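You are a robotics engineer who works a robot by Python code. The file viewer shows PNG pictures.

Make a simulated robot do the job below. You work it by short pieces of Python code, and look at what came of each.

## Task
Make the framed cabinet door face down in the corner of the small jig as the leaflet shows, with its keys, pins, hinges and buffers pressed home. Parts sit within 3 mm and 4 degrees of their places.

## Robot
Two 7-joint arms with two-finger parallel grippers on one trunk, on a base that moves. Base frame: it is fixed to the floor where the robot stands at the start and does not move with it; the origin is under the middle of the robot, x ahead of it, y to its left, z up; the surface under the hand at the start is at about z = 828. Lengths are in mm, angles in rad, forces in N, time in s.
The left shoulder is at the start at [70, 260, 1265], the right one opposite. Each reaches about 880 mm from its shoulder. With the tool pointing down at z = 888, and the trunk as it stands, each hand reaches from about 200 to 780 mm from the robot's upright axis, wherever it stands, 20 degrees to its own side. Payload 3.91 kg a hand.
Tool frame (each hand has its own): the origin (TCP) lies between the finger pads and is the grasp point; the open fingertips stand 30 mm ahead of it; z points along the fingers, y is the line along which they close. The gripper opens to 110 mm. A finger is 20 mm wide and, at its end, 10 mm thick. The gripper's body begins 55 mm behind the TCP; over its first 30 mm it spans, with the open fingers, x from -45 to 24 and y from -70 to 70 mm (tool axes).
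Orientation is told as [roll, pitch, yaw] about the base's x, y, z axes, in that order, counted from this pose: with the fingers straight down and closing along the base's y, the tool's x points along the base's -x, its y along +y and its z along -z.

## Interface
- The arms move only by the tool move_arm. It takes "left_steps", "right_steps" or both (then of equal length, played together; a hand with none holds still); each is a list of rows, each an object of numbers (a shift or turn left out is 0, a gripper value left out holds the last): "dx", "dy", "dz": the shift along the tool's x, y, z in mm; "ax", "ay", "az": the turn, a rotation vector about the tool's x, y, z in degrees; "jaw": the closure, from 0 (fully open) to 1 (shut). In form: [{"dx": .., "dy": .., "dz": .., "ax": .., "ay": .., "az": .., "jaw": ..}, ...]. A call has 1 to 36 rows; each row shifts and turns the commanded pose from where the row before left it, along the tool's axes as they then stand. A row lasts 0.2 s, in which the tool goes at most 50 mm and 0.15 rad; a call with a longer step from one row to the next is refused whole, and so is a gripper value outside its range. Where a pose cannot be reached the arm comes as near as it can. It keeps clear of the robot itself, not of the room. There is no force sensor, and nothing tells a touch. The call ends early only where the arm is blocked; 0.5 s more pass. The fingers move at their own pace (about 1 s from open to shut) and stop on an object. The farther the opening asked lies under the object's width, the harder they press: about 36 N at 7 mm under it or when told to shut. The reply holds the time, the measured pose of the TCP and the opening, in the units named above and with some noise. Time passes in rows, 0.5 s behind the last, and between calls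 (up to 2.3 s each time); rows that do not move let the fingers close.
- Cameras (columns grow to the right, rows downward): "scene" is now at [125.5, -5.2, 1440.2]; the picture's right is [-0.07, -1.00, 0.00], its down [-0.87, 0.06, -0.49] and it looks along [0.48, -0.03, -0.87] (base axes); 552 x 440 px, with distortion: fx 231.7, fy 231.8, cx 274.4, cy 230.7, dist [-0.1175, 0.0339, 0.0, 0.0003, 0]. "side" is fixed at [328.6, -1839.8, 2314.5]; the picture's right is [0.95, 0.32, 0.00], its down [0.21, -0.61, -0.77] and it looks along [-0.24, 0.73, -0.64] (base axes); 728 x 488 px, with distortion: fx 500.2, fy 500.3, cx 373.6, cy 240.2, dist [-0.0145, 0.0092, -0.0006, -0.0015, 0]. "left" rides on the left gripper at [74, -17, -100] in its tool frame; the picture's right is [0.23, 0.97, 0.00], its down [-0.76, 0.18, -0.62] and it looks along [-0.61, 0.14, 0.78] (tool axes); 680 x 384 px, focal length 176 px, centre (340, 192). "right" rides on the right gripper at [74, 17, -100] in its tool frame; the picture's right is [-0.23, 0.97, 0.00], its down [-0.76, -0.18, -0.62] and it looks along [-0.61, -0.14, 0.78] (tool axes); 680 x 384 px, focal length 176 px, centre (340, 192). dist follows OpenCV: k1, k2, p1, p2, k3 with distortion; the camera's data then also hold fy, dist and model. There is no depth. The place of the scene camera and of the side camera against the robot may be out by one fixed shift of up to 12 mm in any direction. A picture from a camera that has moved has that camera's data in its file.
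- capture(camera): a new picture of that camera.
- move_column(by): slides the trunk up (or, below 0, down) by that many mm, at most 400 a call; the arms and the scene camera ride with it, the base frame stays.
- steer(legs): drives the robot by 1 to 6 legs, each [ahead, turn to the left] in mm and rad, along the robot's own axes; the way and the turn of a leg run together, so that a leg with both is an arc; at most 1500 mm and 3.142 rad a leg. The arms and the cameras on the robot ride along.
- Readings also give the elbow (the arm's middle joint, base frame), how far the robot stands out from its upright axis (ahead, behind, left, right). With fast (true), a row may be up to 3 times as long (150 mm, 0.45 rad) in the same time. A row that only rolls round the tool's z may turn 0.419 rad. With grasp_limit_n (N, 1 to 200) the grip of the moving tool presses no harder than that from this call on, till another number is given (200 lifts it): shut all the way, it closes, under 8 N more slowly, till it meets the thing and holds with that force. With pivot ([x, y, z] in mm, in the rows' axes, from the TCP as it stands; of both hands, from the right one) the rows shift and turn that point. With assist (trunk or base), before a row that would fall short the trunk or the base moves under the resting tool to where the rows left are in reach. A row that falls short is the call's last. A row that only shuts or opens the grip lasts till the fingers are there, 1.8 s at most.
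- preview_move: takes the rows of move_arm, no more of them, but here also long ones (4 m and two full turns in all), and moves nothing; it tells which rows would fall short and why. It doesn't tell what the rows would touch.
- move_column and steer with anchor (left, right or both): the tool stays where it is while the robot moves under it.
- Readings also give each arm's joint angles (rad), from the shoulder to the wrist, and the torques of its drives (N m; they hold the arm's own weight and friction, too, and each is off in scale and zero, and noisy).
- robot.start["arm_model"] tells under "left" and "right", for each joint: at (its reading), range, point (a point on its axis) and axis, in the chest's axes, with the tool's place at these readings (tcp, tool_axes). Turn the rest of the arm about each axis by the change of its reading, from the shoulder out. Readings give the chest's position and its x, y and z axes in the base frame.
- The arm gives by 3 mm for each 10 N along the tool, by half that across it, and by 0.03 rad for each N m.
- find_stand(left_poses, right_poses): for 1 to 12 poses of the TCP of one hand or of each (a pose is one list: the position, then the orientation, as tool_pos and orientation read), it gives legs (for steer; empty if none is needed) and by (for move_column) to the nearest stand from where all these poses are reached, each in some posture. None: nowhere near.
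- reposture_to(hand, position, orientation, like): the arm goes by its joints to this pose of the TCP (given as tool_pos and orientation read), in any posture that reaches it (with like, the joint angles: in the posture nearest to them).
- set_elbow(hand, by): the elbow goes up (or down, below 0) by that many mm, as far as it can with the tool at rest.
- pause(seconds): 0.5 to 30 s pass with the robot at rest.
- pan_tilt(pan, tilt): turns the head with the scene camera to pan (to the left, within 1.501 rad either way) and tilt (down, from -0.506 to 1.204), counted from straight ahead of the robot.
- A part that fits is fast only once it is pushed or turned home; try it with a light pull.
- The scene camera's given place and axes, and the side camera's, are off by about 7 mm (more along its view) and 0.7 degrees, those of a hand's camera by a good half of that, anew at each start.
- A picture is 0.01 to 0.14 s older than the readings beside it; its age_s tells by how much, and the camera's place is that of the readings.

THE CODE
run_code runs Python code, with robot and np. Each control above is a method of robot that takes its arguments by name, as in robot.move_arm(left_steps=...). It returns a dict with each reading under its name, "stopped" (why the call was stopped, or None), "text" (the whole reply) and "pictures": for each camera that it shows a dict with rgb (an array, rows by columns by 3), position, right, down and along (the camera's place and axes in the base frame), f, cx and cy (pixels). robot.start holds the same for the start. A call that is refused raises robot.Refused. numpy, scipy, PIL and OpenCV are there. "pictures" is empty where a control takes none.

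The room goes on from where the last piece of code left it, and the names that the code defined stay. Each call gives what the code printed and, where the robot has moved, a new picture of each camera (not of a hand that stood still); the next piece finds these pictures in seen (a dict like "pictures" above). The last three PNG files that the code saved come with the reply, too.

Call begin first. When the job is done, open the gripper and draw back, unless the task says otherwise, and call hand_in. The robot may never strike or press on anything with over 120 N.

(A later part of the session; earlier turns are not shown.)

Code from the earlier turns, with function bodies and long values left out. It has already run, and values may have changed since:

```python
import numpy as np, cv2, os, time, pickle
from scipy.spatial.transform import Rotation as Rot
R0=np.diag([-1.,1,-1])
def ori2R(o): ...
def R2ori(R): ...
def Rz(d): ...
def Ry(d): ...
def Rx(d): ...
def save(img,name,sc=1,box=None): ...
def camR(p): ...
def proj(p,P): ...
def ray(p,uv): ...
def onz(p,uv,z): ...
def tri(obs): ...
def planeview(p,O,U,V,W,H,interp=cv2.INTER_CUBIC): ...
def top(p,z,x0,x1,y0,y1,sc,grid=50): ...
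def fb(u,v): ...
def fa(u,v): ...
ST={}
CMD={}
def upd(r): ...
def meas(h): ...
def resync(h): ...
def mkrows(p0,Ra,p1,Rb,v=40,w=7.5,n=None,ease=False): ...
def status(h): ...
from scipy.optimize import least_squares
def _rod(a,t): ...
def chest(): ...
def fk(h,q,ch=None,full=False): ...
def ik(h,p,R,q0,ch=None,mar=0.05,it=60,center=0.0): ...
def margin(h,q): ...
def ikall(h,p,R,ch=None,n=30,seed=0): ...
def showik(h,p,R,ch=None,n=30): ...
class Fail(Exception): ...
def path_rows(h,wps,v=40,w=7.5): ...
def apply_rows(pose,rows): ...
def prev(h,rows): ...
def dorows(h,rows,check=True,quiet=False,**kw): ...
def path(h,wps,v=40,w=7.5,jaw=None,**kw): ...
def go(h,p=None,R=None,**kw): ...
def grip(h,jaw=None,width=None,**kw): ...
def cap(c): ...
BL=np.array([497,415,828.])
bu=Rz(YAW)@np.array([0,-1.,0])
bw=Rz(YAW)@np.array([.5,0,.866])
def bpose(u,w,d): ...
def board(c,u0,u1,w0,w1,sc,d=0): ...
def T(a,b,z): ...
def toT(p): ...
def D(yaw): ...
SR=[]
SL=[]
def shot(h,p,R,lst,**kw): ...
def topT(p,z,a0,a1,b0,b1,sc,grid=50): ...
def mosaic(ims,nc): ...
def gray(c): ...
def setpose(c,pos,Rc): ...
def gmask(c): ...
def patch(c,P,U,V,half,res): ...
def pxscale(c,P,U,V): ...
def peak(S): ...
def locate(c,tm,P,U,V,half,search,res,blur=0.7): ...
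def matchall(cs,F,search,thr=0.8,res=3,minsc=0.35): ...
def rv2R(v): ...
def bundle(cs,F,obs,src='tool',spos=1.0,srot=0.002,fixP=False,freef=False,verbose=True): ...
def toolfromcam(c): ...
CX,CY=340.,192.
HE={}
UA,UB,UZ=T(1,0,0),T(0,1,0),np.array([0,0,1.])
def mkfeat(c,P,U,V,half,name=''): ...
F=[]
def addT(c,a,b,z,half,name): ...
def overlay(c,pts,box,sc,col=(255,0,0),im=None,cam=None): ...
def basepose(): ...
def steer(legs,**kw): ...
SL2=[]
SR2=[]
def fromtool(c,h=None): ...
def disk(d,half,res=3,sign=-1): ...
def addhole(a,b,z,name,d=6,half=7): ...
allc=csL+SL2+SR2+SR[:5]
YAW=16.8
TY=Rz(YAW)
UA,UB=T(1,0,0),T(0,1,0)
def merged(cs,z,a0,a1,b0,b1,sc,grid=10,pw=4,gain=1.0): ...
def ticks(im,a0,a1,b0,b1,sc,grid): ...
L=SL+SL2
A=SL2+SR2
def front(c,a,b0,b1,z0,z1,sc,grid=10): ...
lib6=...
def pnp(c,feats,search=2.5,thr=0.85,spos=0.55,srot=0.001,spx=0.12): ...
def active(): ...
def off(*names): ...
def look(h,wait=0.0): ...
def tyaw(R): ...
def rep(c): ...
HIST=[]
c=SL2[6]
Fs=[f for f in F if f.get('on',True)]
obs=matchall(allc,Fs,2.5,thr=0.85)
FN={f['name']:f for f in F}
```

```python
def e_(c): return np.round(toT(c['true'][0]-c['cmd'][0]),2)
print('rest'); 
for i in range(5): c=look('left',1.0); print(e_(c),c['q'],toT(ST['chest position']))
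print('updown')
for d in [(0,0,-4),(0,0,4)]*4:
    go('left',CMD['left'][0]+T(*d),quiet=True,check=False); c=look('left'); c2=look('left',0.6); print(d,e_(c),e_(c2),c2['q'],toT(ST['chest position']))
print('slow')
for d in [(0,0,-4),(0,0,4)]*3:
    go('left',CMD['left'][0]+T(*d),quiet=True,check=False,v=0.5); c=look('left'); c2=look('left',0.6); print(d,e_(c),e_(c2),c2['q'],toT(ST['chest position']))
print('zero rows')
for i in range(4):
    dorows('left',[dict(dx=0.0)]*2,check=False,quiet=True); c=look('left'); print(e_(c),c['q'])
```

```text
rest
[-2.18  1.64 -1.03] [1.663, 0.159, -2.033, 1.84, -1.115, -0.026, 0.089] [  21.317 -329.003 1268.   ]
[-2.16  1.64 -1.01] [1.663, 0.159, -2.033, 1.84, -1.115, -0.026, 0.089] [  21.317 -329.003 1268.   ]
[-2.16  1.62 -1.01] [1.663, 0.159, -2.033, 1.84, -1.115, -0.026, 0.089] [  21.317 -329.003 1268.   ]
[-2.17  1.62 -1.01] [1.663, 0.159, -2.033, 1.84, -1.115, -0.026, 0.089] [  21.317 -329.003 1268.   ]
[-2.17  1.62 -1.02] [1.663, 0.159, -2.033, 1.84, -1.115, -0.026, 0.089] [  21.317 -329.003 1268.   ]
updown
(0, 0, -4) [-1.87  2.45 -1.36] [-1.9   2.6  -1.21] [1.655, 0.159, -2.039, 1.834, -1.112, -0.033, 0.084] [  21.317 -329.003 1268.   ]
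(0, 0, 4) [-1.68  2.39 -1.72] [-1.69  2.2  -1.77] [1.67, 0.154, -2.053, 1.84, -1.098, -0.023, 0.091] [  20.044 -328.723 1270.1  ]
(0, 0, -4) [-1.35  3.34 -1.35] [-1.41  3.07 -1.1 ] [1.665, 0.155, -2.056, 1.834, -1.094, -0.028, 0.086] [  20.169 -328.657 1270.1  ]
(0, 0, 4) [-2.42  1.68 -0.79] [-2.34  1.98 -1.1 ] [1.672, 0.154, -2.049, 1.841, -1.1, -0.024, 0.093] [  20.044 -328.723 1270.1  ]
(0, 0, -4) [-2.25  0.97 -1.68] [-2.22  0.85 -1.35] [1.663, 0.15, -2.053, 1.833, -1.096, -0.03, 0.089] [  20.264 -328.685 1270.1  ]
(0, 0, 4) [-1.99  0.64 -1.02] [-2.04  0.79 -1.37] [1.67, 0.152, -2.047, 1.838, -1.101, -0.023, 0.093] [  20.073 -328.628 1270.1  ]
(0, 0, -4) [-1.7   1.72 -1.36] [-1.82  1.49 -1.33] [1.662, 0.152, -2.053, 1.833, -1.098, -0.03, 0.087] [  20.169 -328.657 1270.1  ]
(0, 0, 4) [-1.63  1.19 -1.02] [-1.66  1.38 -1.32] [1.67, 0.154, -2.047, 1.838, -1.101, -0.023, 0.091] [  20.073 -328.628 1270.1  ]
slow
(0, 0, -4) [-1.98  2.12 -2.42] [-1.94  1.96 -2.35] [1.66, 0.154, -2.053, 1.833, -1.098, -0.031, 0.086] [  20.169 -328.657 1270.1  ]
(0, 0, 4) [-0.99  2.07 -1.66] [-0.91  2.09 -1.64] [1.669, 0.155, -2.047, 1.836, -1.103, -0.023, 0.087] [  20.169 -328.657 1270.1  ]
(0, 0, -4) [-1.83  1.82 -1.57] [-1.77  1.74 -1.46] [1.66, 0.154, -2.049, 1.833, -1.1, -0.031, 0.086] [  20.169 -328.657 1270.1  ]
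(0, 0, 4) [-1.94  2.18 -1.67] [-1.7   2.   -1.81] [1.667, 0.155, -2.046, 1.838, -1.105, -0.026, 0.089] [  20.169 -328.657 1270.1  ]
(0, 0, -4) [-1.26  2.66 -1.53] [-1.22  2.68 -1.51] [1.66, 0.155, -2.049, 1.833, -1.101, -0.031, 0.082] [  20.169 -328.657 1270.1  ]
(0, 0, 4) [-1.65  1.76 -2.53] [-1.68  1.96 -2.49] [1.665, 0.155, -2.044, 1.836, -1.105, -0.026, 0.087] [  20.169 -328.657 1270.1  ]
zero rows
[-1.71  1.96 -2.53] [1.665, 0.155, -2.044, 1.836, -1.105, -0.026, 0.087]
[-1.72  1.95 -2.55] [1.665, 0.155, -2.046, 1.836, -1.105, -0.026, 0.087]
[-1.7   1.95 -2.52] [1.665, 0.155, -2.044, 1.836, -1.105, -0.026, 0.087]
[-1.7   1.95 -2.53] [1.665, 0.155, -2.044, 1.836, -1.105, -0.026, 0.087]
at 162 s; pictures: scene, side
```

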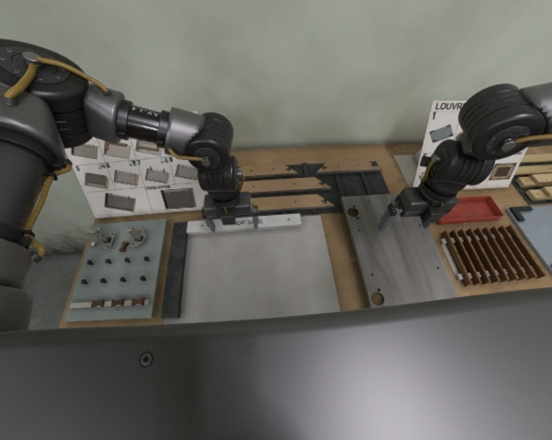

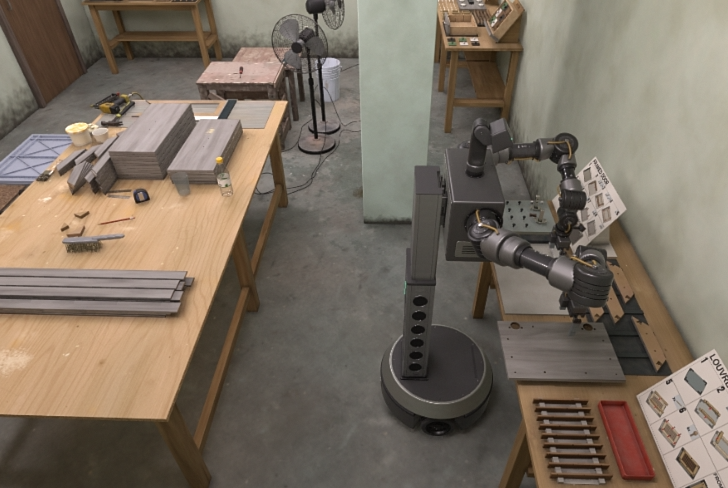

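```python
lib7 = r'''
OFF={'left':np.zeros(3),'right':np.zeros(3)}
def mv(h,wps,**kw):
    "waypoints in bench axes, true coordinates"
    return path(h,[((T(*w[0])-OFF[h]) if w[0] is not None else None,)+tuple(w[1:]) for w in wps],**kw)
def fine(h,p,R=None,tol=0.4,tolz=1.0,n=6,v=40,quiet=False,wait=0.5,ftol=0.15):
    p=np.array(p,float); mv(h,[(p,R)],v=v,quiet=True); Rg=R if R is not None else CMD[h][1]
    for i in range(n):
        c=look(h,wait); e=toT(c['true'][0])-p; er=Rot.from_matrix(c['true'][1]@Rg.T).as_rotvec(degrees=True)
        if (np.hypot(e[0],e[1])<tol and abs(e[2])<tolz and abs(er[2])<ftol) or i==n-1: break
        g=0.85 if np.linalg.norm(e)>1.5 else 0.7
        go(h,CMD[h][0]-g*T(*e),rv2R(-np.radians([0,0,er[2]*0.8]))@CMD[h][1],quiet=True,check=False)
    OFF[h]=c['true'][0]-CMD[h][0]
    if not quiet: print(h,'fine',i,'err',np.round(e,2),rep(c))
    return c
def rel(h,d,v=10,**kw):
    kw.setdefault('quiet',True); return go(h,CMD[h][0]+T(*d),v=v,**kw)
def column(by):
    r=upd(robot.move_column(by=by))
    if r['stopped']: print(r['text'])
    resync('left');resync('right'); OFF['left']=np.zeros(3);OFF['right']=np.zeros(3); print('chest',toT(ST['chest position']),ST['trunk travel left (down, up)'])
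'''
open('lib7.py','w').write(lib7); exec(lib7)
def best(h,p,R,ch=None):
    q,e=ik(h,T(*p),R,ST[h+'_joint angles'],ch,center=0.1); return f"{np.round(q,2)} e {e:.1f} m {margin(h,q):.2f}"
for dz in(0,-100):
    ch=(chest()[0]+[0,0,dz],chest()[1]); print('dz',dz)
    for n,p in[('R1',(588,-370,864)),('R2',(664,-375,864)),('R3',(740,-340,864)),('R3up',(740,-340,920)),('R4',(740,-660,864)),('R4up',(740,-660,920)),('far',(458,-290,860)),('near',(273,-290,860)),('near out',(250,-290,900)),('lft',(374,-135,860)),('rgt',(374,-470,860))]:
        print(n,'L',best('left',p,D(-180),ch),'| R',best('right',p,D(-180),ch))
```

```text
dz 0
R1 L [ 1.47 -0.28 -2.11  0.84 -1.12  0.26 -0.36] e 0.0 m 0.12 | R [ 1.51 -0.05 -2.08  1.13 -1.09  0.15 -0.34] e 0.0 m 0.35
R2 L [ 1.52 -0.35 -2.52  0.67 -0.77  0.62 -0.22] e 42.8 m 0.05 | R [ 1.45 -0.28 -2.4   0.5  -1.    0.6  -0.56] e 0.0 m 0.12
R3 L [ 1.33 -0.35 -2.52  0.08 -0.96  0.92 -0.53] e 140.7 m 0.05 | R [ 1.35 -0.35 -2.52  0.14 -0.93  0.92 -0.52] e 125.9 m 0.05
R3up L [ 1.52 -0.35 -2.52  0.4  -0.9   0.76 -0.46] e 73.7 m 0.05 | R [ 1.46 -0.35 -2.52  0.2  -0.99  0.97 -0.54] e 111.1 m 0.05
R4 L [ 1.5  -0.35 -2.52  0.65 -0.27  0.59  0.03] e 351.2 m 0.05 | R [ 1.38  0.08 -2.52  0.24 -0.9   0.87 -0.97] e 50.7 m 0.05
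R4up L [ 1.57 -0.35 -2.52  0.61 -0.26  0.72  0.06] e 347.9 m 0.05 | R [ 1.49  0.09 -2.52  0.31 -1.    0.88 -1.02] e 36.5 m 0.05
far L [ 1.54  0.03 -2.08  1.72 -1.07 -0.11  0.11] e 0.0 m 0.40 | R [ 1.5  -0.17 -2.03  1.5  -1.12 -0.04  0.1 ] e 0.0 m 0.23
near L [ 1.46 -0.19 -2.14  2.23 -1.18 -0.41  0.8 ] e 0.0 m 0.21 | R [ 1.38 -0.31 -2.    2.   -1.3  -0.32  0.73] e 0.0 m 0.09
near out L [ 1.54 -0.26 -2.07  2.37 -1.23 -0.36  1.01] e 0.0 m 0.14 | R [ 1.42 -0.35 -1.89  2.12 -1.41 -0.26  0.9 ] e 0.0 m 0.05
lft L [ 1.51  0.43 -2.16  2.22 -1.09 -0.4   0.14] e 0.0 m 0.30 | R [ 1.18 -0.35 -1.65  1.32 -1.42 -0.37  0.06] e 69.7 m 0.05
rgt L [ 1.27 -0.35 -1.76  1.39 -1.42 -0.27  0.18] e 14.9 m 0.05 | R [ 1.52  0.25 -2.15  2.16 -1.08 -0.35  0.26] e 0.0 m 0.36
dz -100
R1 L [ 1.71 -0.23 -2.09  1.07 -1.14  0.38 -0.22] e 0.0 m 0.17 | R [ 1.75 -0.03 -2.11  1.32 -1.08  0.31 -0.2 ] e 0.0 m 0.37
R2 L [ 1.74 -0.35 -2.52  0.8  -0.77  0.75 -0.14] e 26.6 m 0.05 | R [ 1.68 -0.19 -2.24  0.78 -1.12  0.55 -0.52] e 0.0 m 0.22
R3 L [ 1.61 -0.35 -2.52  0.44 -0.93  0.81 -0.45] e 67.1 m 0.05 | R [ 1.59 -0.35 -2.52  0.39 -0.97  0.82 -0.53] e 61.1 m 0.05
R3up L [ 1.71 -0.35 -2.52  0.48 -0.97  0.88 -0.45] e 63.2 m 0.05 | R [ 1.69 -0.35 -2.52  0.43 -1.02  0.89 -0.54] e 57.5 m 0.05
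R4 L [ 1.64 -0.35 -2.52  0.63 -0.25  0.78  0.12] e 342.6 m 0.05 | R [ 1.51  0.05 -2.52  0.16 -1.2   0.92 -1.22] e 27.2 m 0.05
R4up L [ 1.75 -0.35 -2.52  0.67 -0.22  0.85  0.2 ] e 336.0 m 0.05 | R [ 1.8   0.22 -2.52  0.78 -0.93  0.79 -0.83] e 42.8 m 0.05
far L [ 1.8   0.04 -2.06  1.89 -1.04  0.07  0.25] e 0.0 m 0.42 | R [ 1.76 -0.16 -2.    1.68 -1.09  0.14  0.25] e 0.0 m 0.24
near L [ 1.76 -0.21 -1.97  2.43 -1.14 -0.19  0.99] e 0.0 m 0.09 | R [ 1.67 -0.33 -1.83  2.18 -1.27 -0.09  0.91] e 0.0 m 0.07
near out L [ 2.14 -0.35 -2.08  2.46 -0.7  -0.11  1.04] e 16.0 m 0.05 | R [ 1.69 -0.35 -1.66  2.27 -1.4  -0.    1.04] e 0.0 m 0.05
lft L [ 1.8   0.42 -2.13  2.41 -1.1  -0.19  0.32] e 0.0 m 0.10 | R [ 1.48 -0.35 -1.64  1.51 -1.42 -0.09  0.28] e 73.2 m 0.05
rgt L [ 1.55 -0.35 -1.71  1.58 -1.42 -0.03  0.37] e 16.7 m 0.05 | R [ 1.82  0.24 -2.12  2.34 -1.05 -0.15  0.42] e 0.0 m 0.17
at 162 s; pictures: none, as the robot has not moved
```

```python
mv('left',[((440,-60,980),D(-180))])
mv('right',[((480,-520,980),D(-220)),((588,-370.4,920),D(-270))],jaw=1-66/110)
c=fine('right',(588.1,-370.4,885),D(-270),tol=0.8)
c=fine('right',(588.1,-370.4,864.3),D(-270),tol=0.5,v=10,tolz=0.6)
save(c['rgb'],'a.png',3,(130,0,550,260))
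```

```text
left t=163.4 pos [437.9  72.3 980.9] ori [  -0.1    0.  -163.2] w 110.0 err [-0.7  2.6  0.9] rot [0.1 0.  0. ] q [1.864, 0.693, -2.119, 2.231, -1.152, -0.035, -0.098]
right t=166.5 pos [ 671.6 -183.6  919.5] ori [  0.2   0.2 106.7] w 66.0 err [ 1.6  1.  -0.5] rot [-0.3  0.2 -0.1] q [1.597, -0.028, -2.025, 1.208, -1.155, 0.185, 1.264]
right fine 0 err [-0.73 -0.13 -0.51] true [ 587.37 -370.53  884.49] yaw 89.97 -cmd [-0.73 -0.13 -0.51] [-0.07  0.16 -0.03] -read [-0.47  1.24 -0.41] n 5 w 66.0
right fine 0 err [ 0.01  0.02 -0.37] true [ 588.11 -370.38  863.93] yaw 90.00 -cmd [-0.72 -0.11 -0.88] [-0.09  0.17  0.  ] -read [-0.29  0.2  -1.07] n 4 w 66.0
at 169 s; pictures: scene, right, left, side, a.png
```

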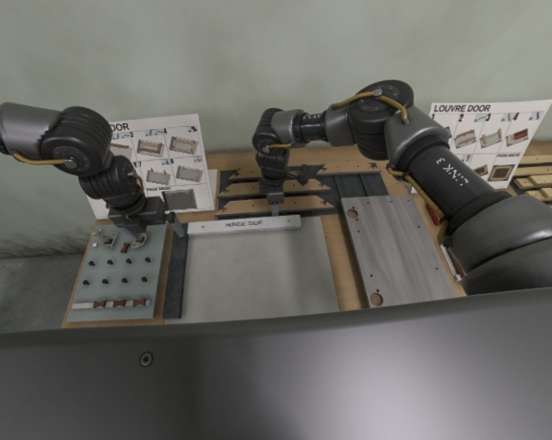

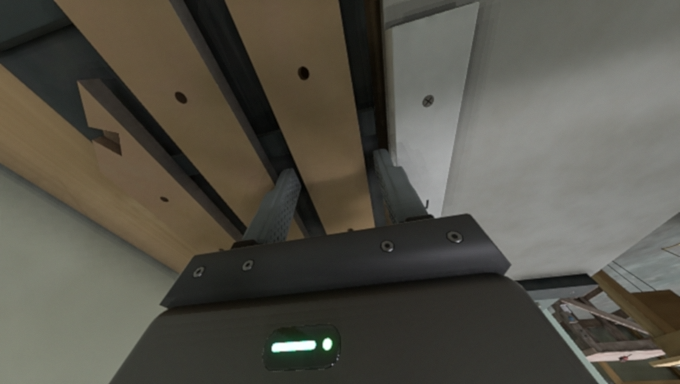

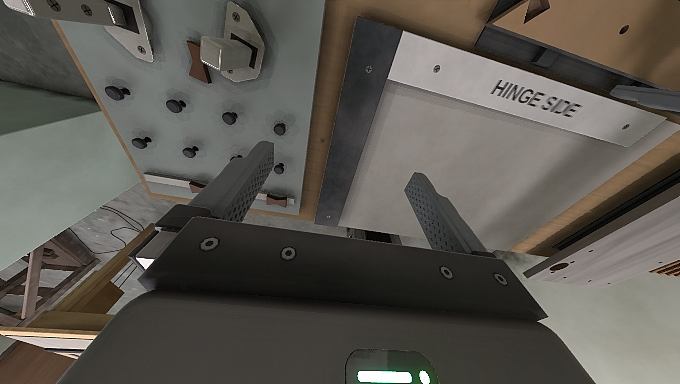

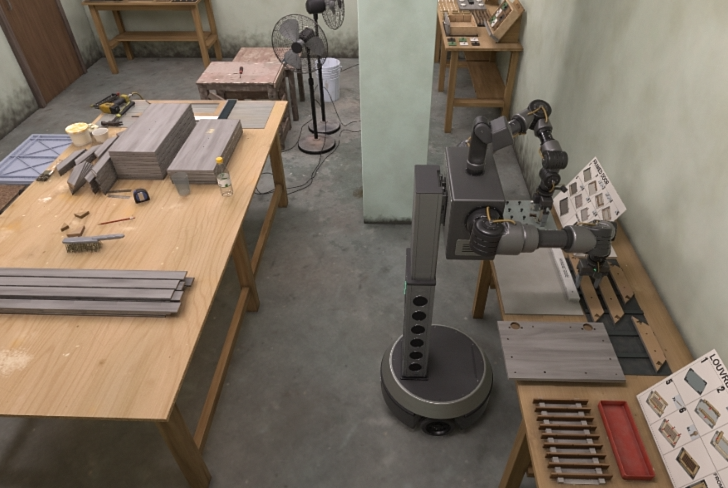

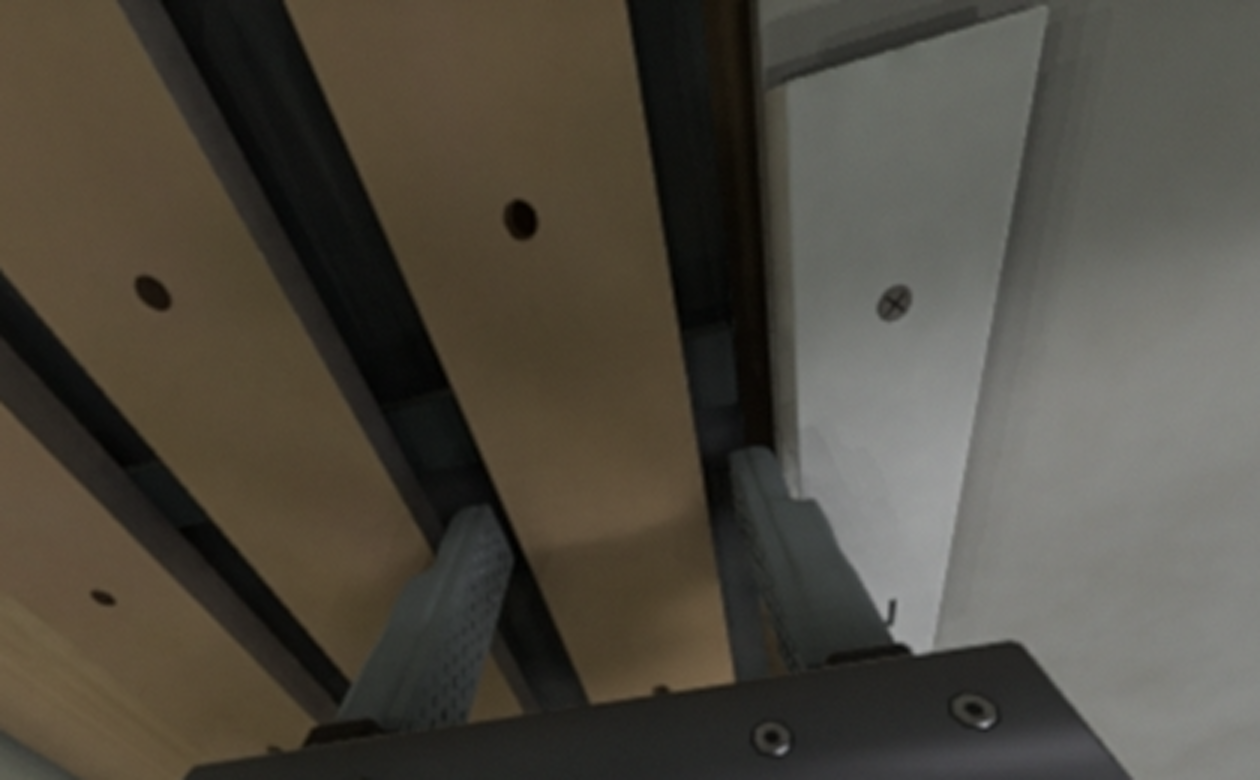

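```python
def findhole(c,P,d=6,half=7,search=5,U=None,V=None):
    r=locate(c,disk(d,half),np.array(P,float),-UB if U is None else U,-UA if V is None else V,half,search,3)
    return (None,0) if r is None else r
off('r1')
grip('right',1.0); c=look('right',0.5); print(rep(c))
Q,sc_=findhole(c,FN['r1R']['P']); p,R=c['true']; inh=R.T@(Q-p); print(toT(Q),sc_,'in hand',inh)
rel('right',(0,0,12),v=6); rel('right',(0,0,35),v=20)
c=look('right',0.5); p,R=c['true']; Q,sc_=findhole(c,p+R@inh); print(rep(c),R.T@(Q-p),sc_,ST['right_joint torques'])
mv('right',[((430,-350,915),D(-270))],v=25)
mv('right',[((430,-335,915),D(-180)),((430,-320,915),D(-90))],w=5)
```

```text
right t=170.1 pos [ 670.8 -184.6  865. ] ori [  0.2   0.1 106.8] w 50.3 err [ 0.1 -0.3  0.2] rot [-0.2  0.1 -0. ] q [1.492, -0.058, -2.066, 1.107, -1.094, 0.143, 1.211]
true [ 588.65 -370.09  863.91] yaw 89.95 -cmd [-0.19  0.18 -0.9 ] [-0.1   0.18 -0.05] -read [-0.23  0.32 -1.09] n 3 w 50.3
[ 588.267 -439.987  843.913] 0.9941171 in hand [69.866  0.251 20.113]
true [ 588.18 -369.35  911.54] yaw 89.98 -cmd [-0.65  0.92 -0.27] [-0.1   0.19 -0.02] -read [-0.45  0.47 -0.96] n 4 w 50.3 [69.923  0.234 20.113] 0.99739575 [25.12, 0.33, 5.85, -1.49, 0.06, -0.04, 0.06]
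right t=174.7 pos [ 510.6 -212.6  913.7] ori [  0.3   0.1 106.8] w 50.3 err [-2.9 -2.1 -2.2] rot [-0.2  0.2 -0. ] q [1.56, 0.002, -1.953, 1.838, -1.204, -0.105, 1.812]
right t=182.4 pos [ 501.6 -181.8  915.7] ori [  0.1  -0.2 -73.4] w 50.3 err [-3.2 -0.1 -0.2] rot [-0.1 -0.1 -0.2] q [1.714, -0.157, -2.168, 1.791, -0.941, 0.012, -1.236]
at 182 s; pictures: scene, right, side
```

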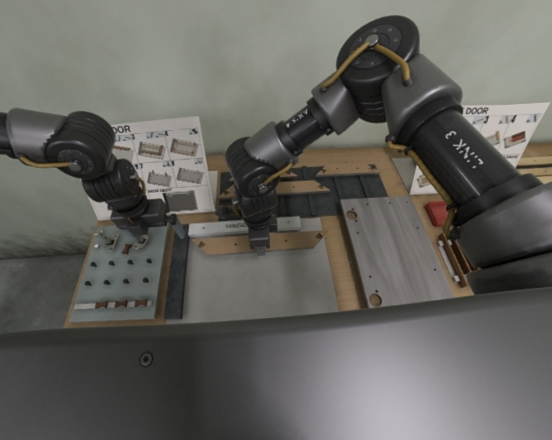

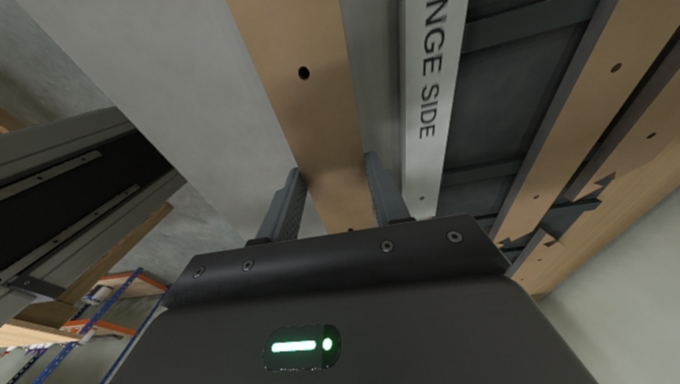

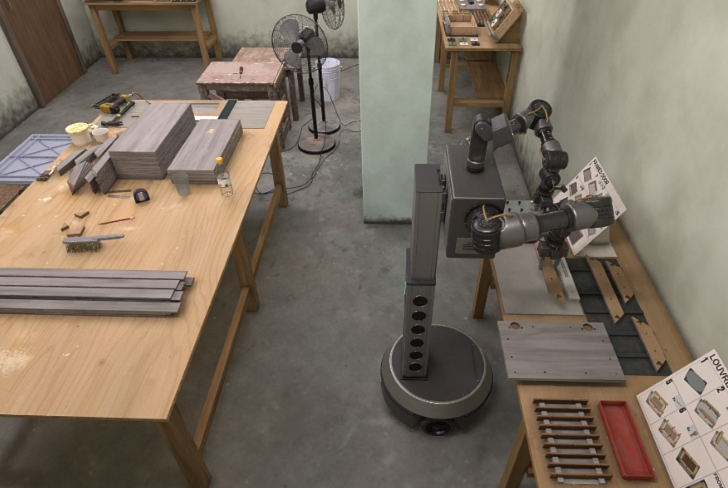

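```python
c=fine('right',(456,-293,880),D(-90),tol=0.8,v=20)
p,R=c['true']; Q,sc_=findhole(c,p+R@inh); print('in hand',R.T@(Q-p),sc_)
c=fine('right',(456,-291.2,862),D(-90),tol=0.4,v=8,tolz=0.7)
cl=look('left')
save(topT(cl,842,420,550,-200,-60,6,10),'a.png')
```

```text
right fine 5 err [-0.59 -0.07 -0.17] true [ 455.41 -293.07  879.83] yaw -90.20 -cmd [-0.96  0.98 -1.23] [-0.15  0.05 -0.12] -read [ 0.38  1.31 -0.57] n 6 w 50.3
in hand [69.809  0.134 20.113] 0.95660293
right fine 5 err [0.12 0.22 0.12] true [ 456.12 -290.98  862.12] yaw -89.68 -cmd [-0.16  1.32 -0.48] [-0.16  0.21  0.27] -read [-0.23  0.78 -0.78] n 5 w 50.3
at 195 s; pictures: scene, right, side, a.png
```

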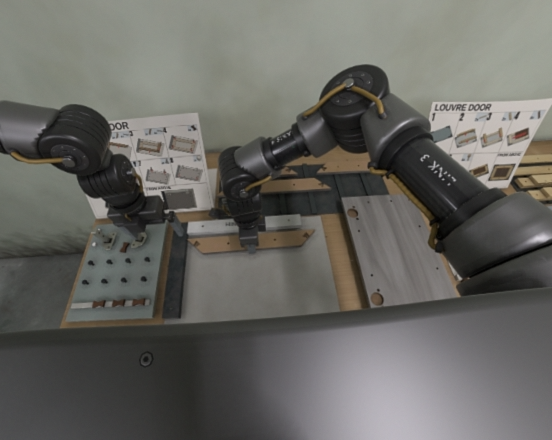

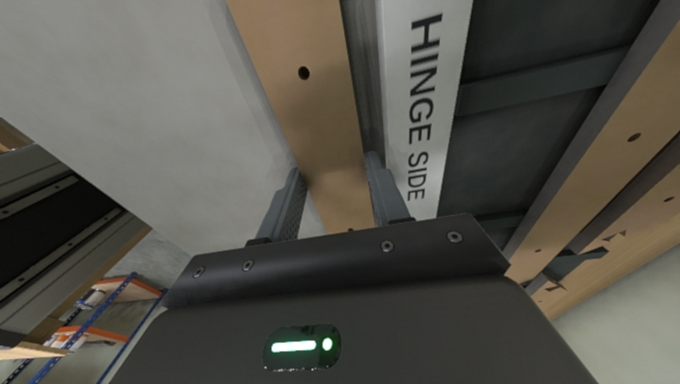

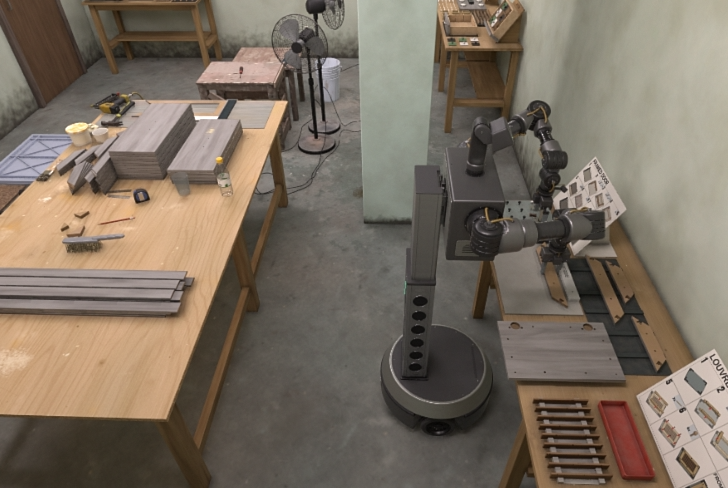

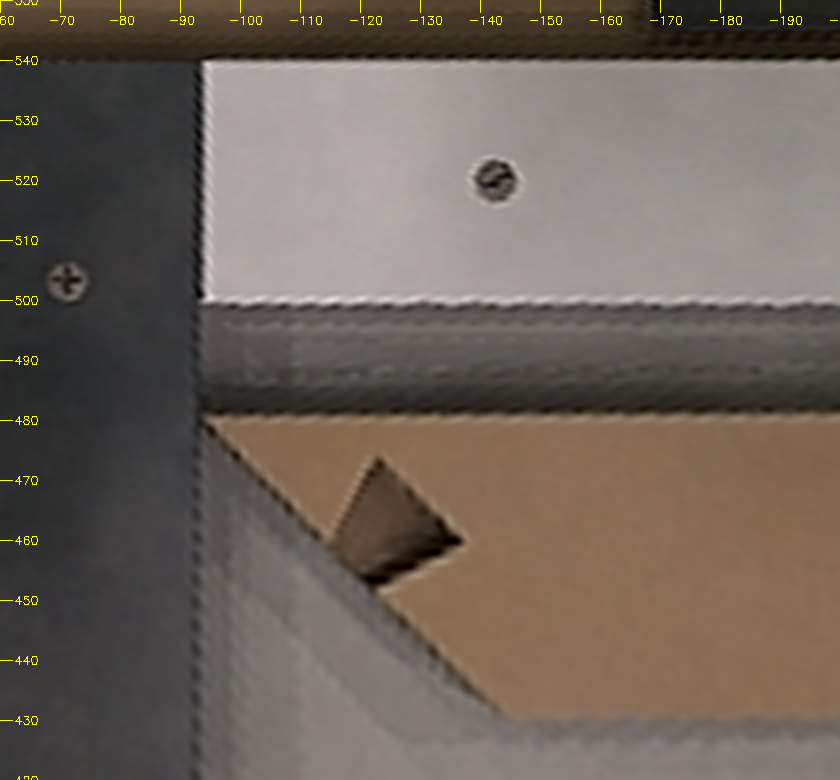

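```python
rel('right',(0,0,-1.8),v=2); print(rep(look('right',0.3)))
grip('right',width=59)
rel('right',(0,0,25),v=12)
c=look('right'); print('hole',toT(findhole(c,T(456,-221,840.3))[0]))
mv('right',[((410,-290.5,885),D(-90))],jaw=1.0)
grip('right',1.0)
c=fine('right',(412,-290.5,862),D(-90),tol=1.0,v=10,ftol=0.5)
# finger's outer face is 10 mm from the centre; rail's inner edge ends at 448.6
mv('right',[((436,-290.5,862),None)],v=4); c=look('right',0.3); print(rep(c)); print('hole',toT(findhole(c,T(472,-221,840.3))[0]))
mv('right',[((440.5,-290.5,862),None)],v=2); c=look('right',0.3); print(rep(c)); print('hole',toT(findhole(c,T(474,-221,840.3))[0]))
```

```text
Traceback (most recent call last):
  File "code37", line 2, in <module>
    rel('right',(0,0,-1.8),v=2); print(rep(look('right',0.3)))
                                           ~~~~^^^^^^^^^^^^^
Refused: 0.3 is not a number from 0.5 to 30
at 195 s; pictures: scene, side
```

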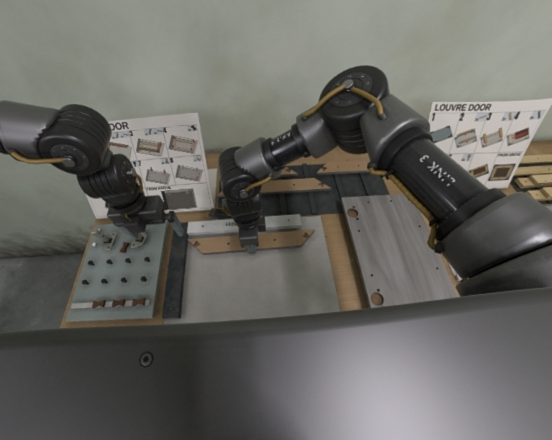

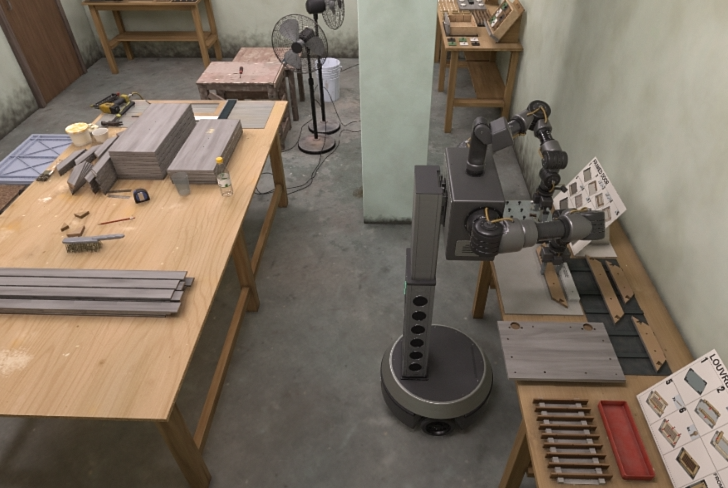

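```python
print(rep(look('right',0.5)))
grip('right',width=59)
rel('right',(0,0,25),v=12)
c=look('right'); print('hole',toT(findhole(c,T(456,-221,840.3))[0]))
mv('right',[((410,-290.5,885),D(-90))],jaw=1.0)
grip('right',1.0)
c=fine('right',(412,-290.5,862),D(-90),tol=1.0,v=10,ftol=0.5)
mv('right',[((436,-290.5,862),None)],v=4); c=look('right',0.5); print(rep(c)); print('hole',toT(findhole(c,T(472,-221,840.3))[0]))
mv('right',[((440.5,-290.5,862),None)],v=2); c=look('right',0.5); print(rep(c)); print('hole',toT(findhole(c,T(474,-221,840.3))[0]))
```

```text
true [ 456.31 -290.87  860.55] yaw -89.64 -cmd [ 0.03  1.42 -0.25] [-0.16  0.29  0.31] -read [-1.29  0.22  0.25] n 5 w 50.3
right t=196.5 pos [ 522.1 -146.1  860. ] ori [ -0.2  -0.1 -73.1] w 58.4 err [ 0.8  1.8 -0.8] rot [-0.1  0.1  0. ] q [1.559, -0.202, -2.138, 1.527, -1.005, 0.016, -1.414]
hole [ 456.129 -220.898  840.3  ]
right t=198.4 pos [ 478.8 -160.9  886.7] ori [ -0.1   0.  -73.1] w 0.0 err [ 1.8 -0.1  1.2] rot [-0.   0.1  0.1] q [1.599, -0.195, -2.075, 1.728, -1.061, -0.049, -1.244]
right t=198.8 pos [ 477.6 -161.3  886.9] ori [ -0.1   0.  -73.1] w 0.0 err [ 0.6 -0.5  1.4] rot [-0.   0.1  0.1] q [1.599, -0.197, -2.075, 1.728, -1.063, -0.047, -1.244]
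right fine 0 err [-0.35 -0.92  0.22] true [ 411.65 -291.42  862.22] yaw -89.97 -cmd [-0.51  0.39 -0.27] [-0.03  0.14  0.03] -read [-0.93  1.74  0.02] n 4 w 0.0
right t=202.2 pos [ 501.6 -153.2  862.3] ori [ -0.2   0.  -73.1] w 0.0 err [-0.4 -0.9  0. ] rot [-0.   0.2  0.1] q [1.553, -0.199, -2.119, 1.597, -1.026, -0.028, -1.356]
true [ 435.96 -290.23  861.61] yaw -89.97 -cmd [-0.55  0.66 -0.65] [-0.04  0.16  0.03] -read [-0.17  1.37 -0.59] n 5 w 0.0
hole [ 470.444 -220.533  840.3  ]
right t=203.7 pos [ 504.7 -151.   861.8] ori [ -0.2   0.  -73.1] w 0.0 err [-1.6  0.  -0.5] rot [-0.   0.2  0.1] q [1.524, -0.182, -2.073, 1.576, -1.077, -0.045, -1.389]
true [ 439.19 -290.17  860.97] yaw -89.97 -cmd [-1.82  0.73 -1.3 ] [-0.02  0.18  0.03] -read [-0.42  0.29 -0.63] n 5 w 0.0
hole [ 474.02  -220.498  840.3  ]
at 204 s; pictures: scene, right, side
```

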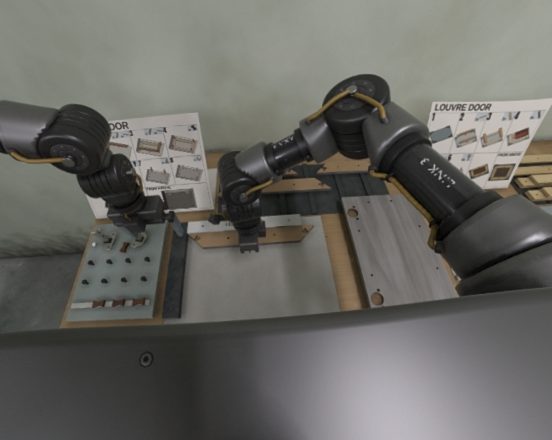

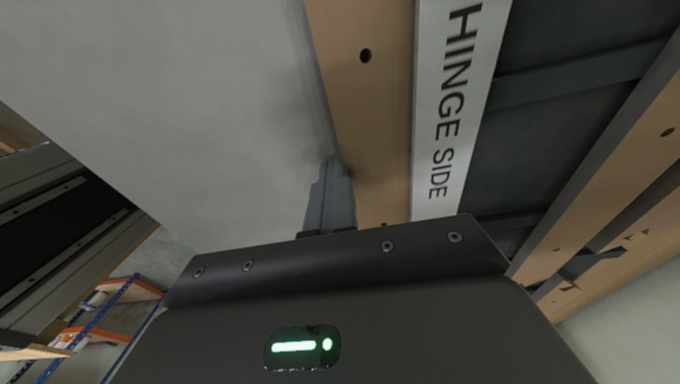

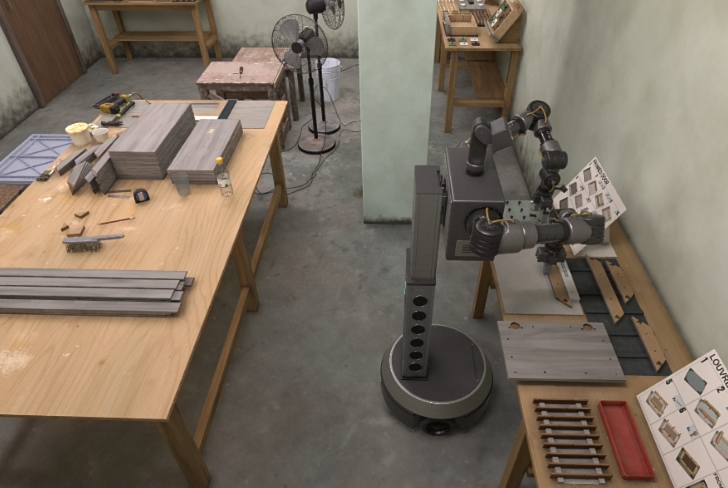

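```python
rel('right',(1.5,0,0)); c=look('right',0.5); print(rep(c)); print('hole',toT(findhole(c,T(474,-221,840.3))[0]))
rel('right',(-8,0,0)); rel('right',(0,0,70),v=30)
mv('right',[((470,-420,950),D(-180))])
c=look('right',0.5); print([toT(findhole(c,T(474,b,840.3))[0]) for b in(-220.5,-360.5)])
mv('right',[((470,-560,950),D(-270))],jaw=1-66/110)
mv('left',[((470,-250,950),D(-90))],jaw=1-66/110)
steer([[135,0]])
```

```text
true [ 439.46 -290.19  861.38] yaw -89.89 -cmd [-3.05  0.7  -0.89] [-0.02  0.35  0.11] -read [-0.37  0.23 -0.72] n 5 w 0.0
hole [ 474.04 -220.5   840.3 ]
right t=209.9 pos [ 571.7 -266.2  950.4] ori [   0.     0.  -163.2] w 0.0 err [-0.2  0.3  0.1] rot [ 0. -0. -0.] q [1.71, 0.201, -1.953, 1.918, -1.192, 0.01, 0.119]
[array([ 474.075, -220.675,  840.3  ]), array([ 474.121, -360.425,  840.3  ])]
right t=213.2 pos [ 613.1 -400.6  949. ] ori [  0.   -0.2 106.9] w 66.4 err [ 0.7 -0.1 -1.3] rot [0.2 0.  0.1] q [1.721, 0.576, -1.995, 2.059, -1.208, -0.044, 1.44]
left t=216.0 pos [ 520.4 -101.3  948.6] ori [ -0.3   0.2 -72.9] w 66.0 err [-1.8  2.2 -1.4] rot [0.1 0.3 0.3] q [1.698, 0.19, -1.929, 1.916, -1.216, 0.012, 1.714]
base [ 157.6 -328.8   -0.3] chest [ 157.558 -329.607 1259.1  ] t 217.8
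at 218 s; pictures: scene, right, left, side
```

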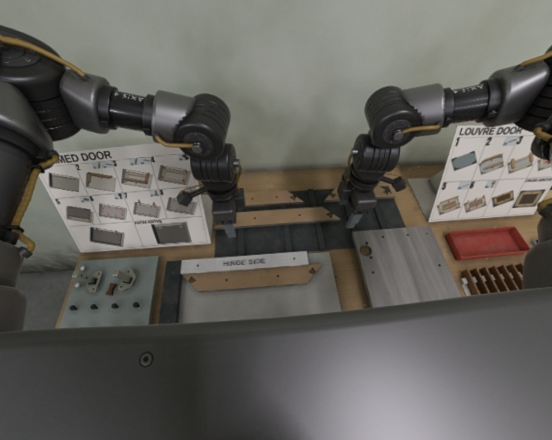

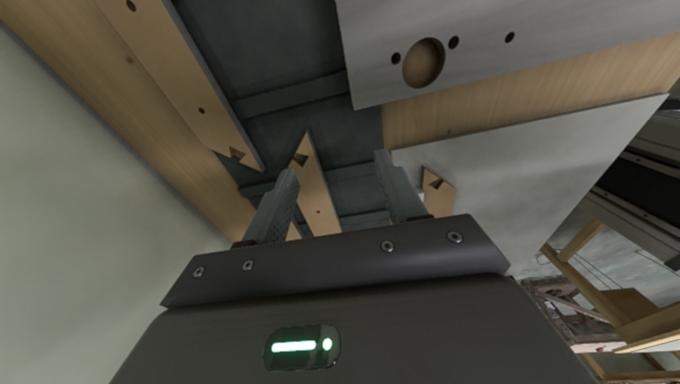

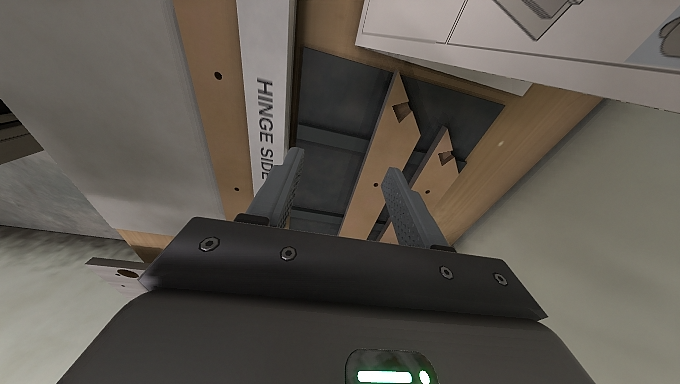

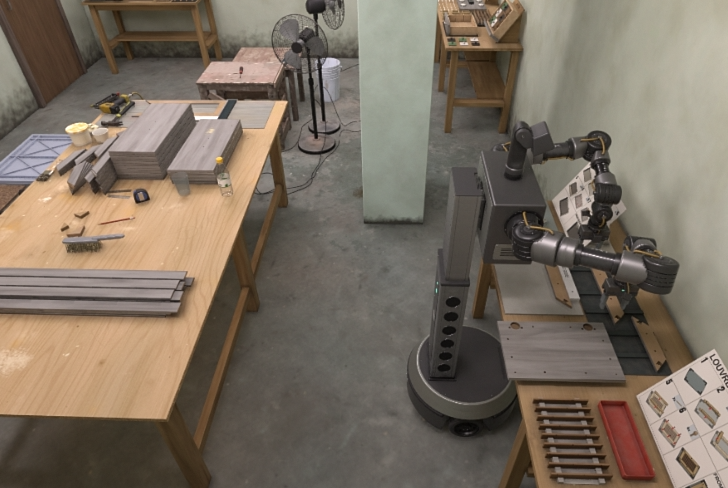

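```python
lfpts=np.array([BL+bu*u+bw*w for u in np.linspace(0,425,30) for w in np.linspace(0,300,20)])
lf2=np.array([T(600+.5*w,-838-u,822+.866*w) for u in np.linspace(0,425,30) for w in np.linspace(0,300,20)])
def segd(P,a,b):
    t=np.clip((P-a)@(b-a)/((b-a)@(b-a)),0,1); return np.linalg.norm(P-a-t[:,None]*(b-a),axis=1).min()
def clear(h,q):
    p,R,pts,_=fk(h,q,None,True); camp=p+R@[85,0,-105]
    segs=[(pts[2],pts[3],65),(pts[3],pts[4],65),(pts[4],pts[5],60),(pts[5],p-R[:,2]*70,55),(p+R@[-10,50,-70],p+R@[-10,-50,-70],40),(camp,p-R[:,2]*130,30)]
    return dict(leaf=round(min(segd(np.r_[lfpts,lf2],a,b)-r for a,b,r in segs)),wall=round(min(848-max(toT(a)[0],toT(b)[0])-r for a,b,r in segs)),elbow=np.round(toT(pts[3])))
for h,p,R in[('left',(740,-340.5,864),D(-90)),('right',(740,-660.6,864),D(-270))]:
    q,e=ik(h,T(*p),R,ST[h+'_joint angles']); print(h,np.round(q,2),e,clear(h,q),clear(h,ST[h+'_joint angles']))
mv('left',[((660,-340,930),D(-90)),((740,-340.5,900),D(-90))],v=30)
print(clear('left',ST['left_joint angles']))
mv('right',[((740,-660.6,900),D(-270))],v=30)
print(clear('right',ST['right_joint angles']))
```

```text
left [ 1.51 -0.21 -2.1   0.89 -1.12  0.26  1.18] 0.0036467121220388975 {'leaf': 72, 'wall': 18, 'elbow': array([ 591., -176., 1219.])} {'leaf': 55, 'wall': 152, 'elbow': array([ 604.,  -28., 1296.])}
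right [ 1.56  0.56 -2.08  1.32 -1.06  0.11  0.79] 0.0032264705946498497 {'leaf': 74, 'wall': 18, 'elbow': array([ 561., -769., 1240.])} {'leaf': 191, 'wall': 151, 'elbow': array([ 556., -774., 1298.])}
left t=219.5 pos [ 806.3 -113.5  902.1] ori [ -0.3   0.2 -73.2] w 66.0 err [-0.5 -1.4  2.1] rot [ 0.1  0.4 -0. ] q [1.578, -0.188, -2.068, 0.963, -1.157, 0.286, 1.213]
{'leaf': 64, 'wall': 19, 'elbow': array([ 594., -171., 1248.])}
right t=221.2 pos [ 899.9 -420.7  900.5] ori [  0.1  -0.3 107. ] w 66.4 err [-0.1 -2.   0.2] rot [0.2 0.2 0.2] q [1.607, 0.572, -2.072, 1.36, -1.105, 0.133, 0.801]
{'leaf': 65, 'wall': 20, 'elbow': array([ 556., -775., 1267.])}
at 221 s; pictures: scene, right, left, side
```

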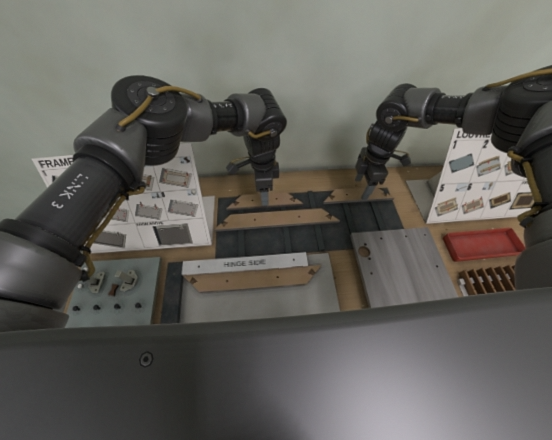

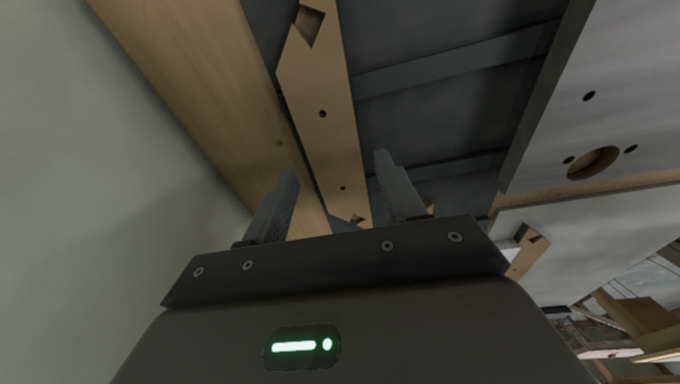

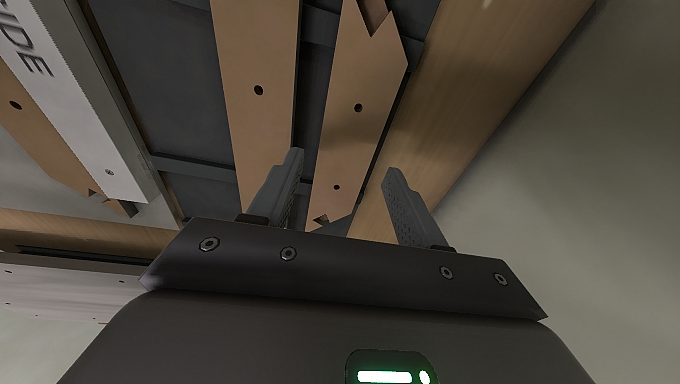

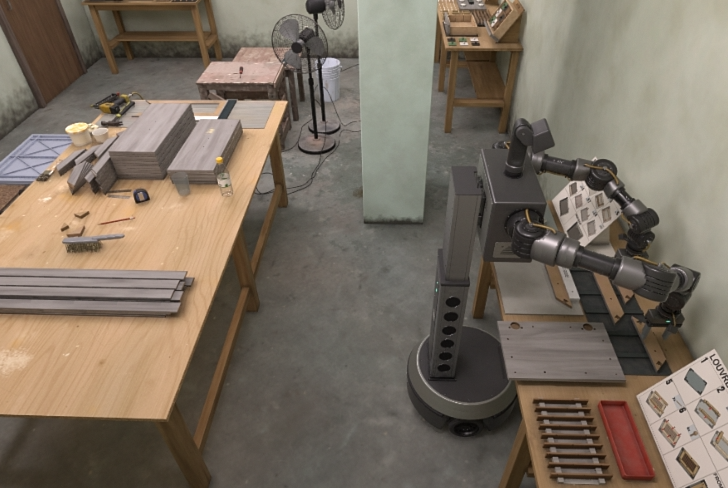

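```python
INH={}
def pickrail(h,a,b,R,name):
    fine(h,(a,b,884),R,tol=0.8,ftol=0.4,v=15)
    fine(h,(a,b,864.2),R,tol=0.7,ftol=0.4,v=8,tolz=0.7)
    off(name); grip(h,1.0); c=look(h,0.5); p,Rt=c['true']; out=[]
    for n in('L','R'):
        Q,s_=findhole(c,FN[name+n]['P'])
        if Q is not None and s_>0.8: out.append(Rt.T@(Q-p))
    print('in hand',out); INH[h]=out
    rel(h,(0,0,12),v=6); rel(h,(0,0,45),v=20)
    c=look(h,0.5); p,Rt=c['true']; print('after lift',[Rt.T@(findhole(c,p+Rt@x)[0]-p) for x in out],c['w'])
pickrail('left',740.1,-340.5,D(-90),'r3')
pickrail('right',740,-660.6,D(-270),'r4')
mv('left',[((660,-340,930),D(-90))],v=30)
mv('right',[((640,-640,940),D(-270))],v=30)
steer([[-135,0]])
```

```text
left fine 1 err [-0.67  0.16  0.43] true [ 739.43 -340.34  884.43] yaw -89.98 -cmd [-0.59 -0.14  1.16] [ 0.12 -0.1   0.04] -read [-0.73  0.23  0.83] n 4 w 66.0
left fine 0 err [ 0.25 -0.53 -0.19] true [ 740.35 -341.03  864.01] yaw -89.99 -cmd [-0.34 -0.67  0.97] [ 0.11 -0.1   0.01] -read [-0.45  0.87  0.31] n 4 w 66.0
left t=227.1 pos [ 807.7 -112.6  863.6] ori [ -0.1   0.2 -73.2] w 50.1 err [ 0.3 -0.8  0.6] rot [ 0.1  0.1 -0. ] q [1.482, -0.227, -2.124, 0.843, -1.103, 0.276, 1.166]
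in hand [array([39.802, -0.014, 19.645]), array([-40.057,  -0.175,  19.25 ])]
after lift [array([39.76 ,  0.004, 19.644]), array([-40.055,  -0.172,  19.25 ])] 50.1
right fine 2 err [-0.11  0.2   0.07] true [ 739.89 -660.4   884.07] yaw 89.71 -cmd [-1.77 -0.41  0.75] [ 0.08 -0.12 -0.34] -read [-0.05  0.58 -0.83] n 4 w 66.4
right fine 5 err [0.32 0.33 0.97] true [ 740.32 -660.27  865.17] yaw 89.67 -cmd [-1.12  0.28  1.8 ] [ 0.12  0.17 -0.38] -read [ 0.68 -0.75  0.37] n 2 w 66.4
right t=241.0 pos [ 900.3 -417.6  865. ] ori [  0.1  -0.2 106.9] w 50.0 err [-0.4  0.5  1.6] rot [0.1 0.1 0. ] q [1.534, 0.545, -2.073, 1.286, -1.058, 0.112, 0.773]
in hand [array([-38.864,   0.131,  20.728]), array([40.442,  0.178, 20.71 ])]
after lift [array([-38.681,   0.109,  20.727]), array([40.462,  0.131, 20.71 ])] 50.0
left t=244.8 pos [ 728.  -133.2  929.7] ori [  0.1   0.1 -73.1] w 50.1 err [-2.2  0.8  0.7] rot [ 0.1 -0.   0.1] q [1.611, -0.065, -1.941, 1.438, -1.208, 0.086, 1.518]
right t=246.1 pos [ 797.2 -427.3  941.1] ori [ -0.1   0.  106.7] w 50.0 err [-1.6  0.3  2.9] rot [ 0.  -0.1 -0.1] q [1.667, 0.738, -1.984, 1.887, -1.216, -0.04, 1.121]
base [  19.6 -325.4   -0.3] chest [  22.208 -329.168 1272.8  ] t 247.6
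at 248 s; pictures: scene, right, left, side
```

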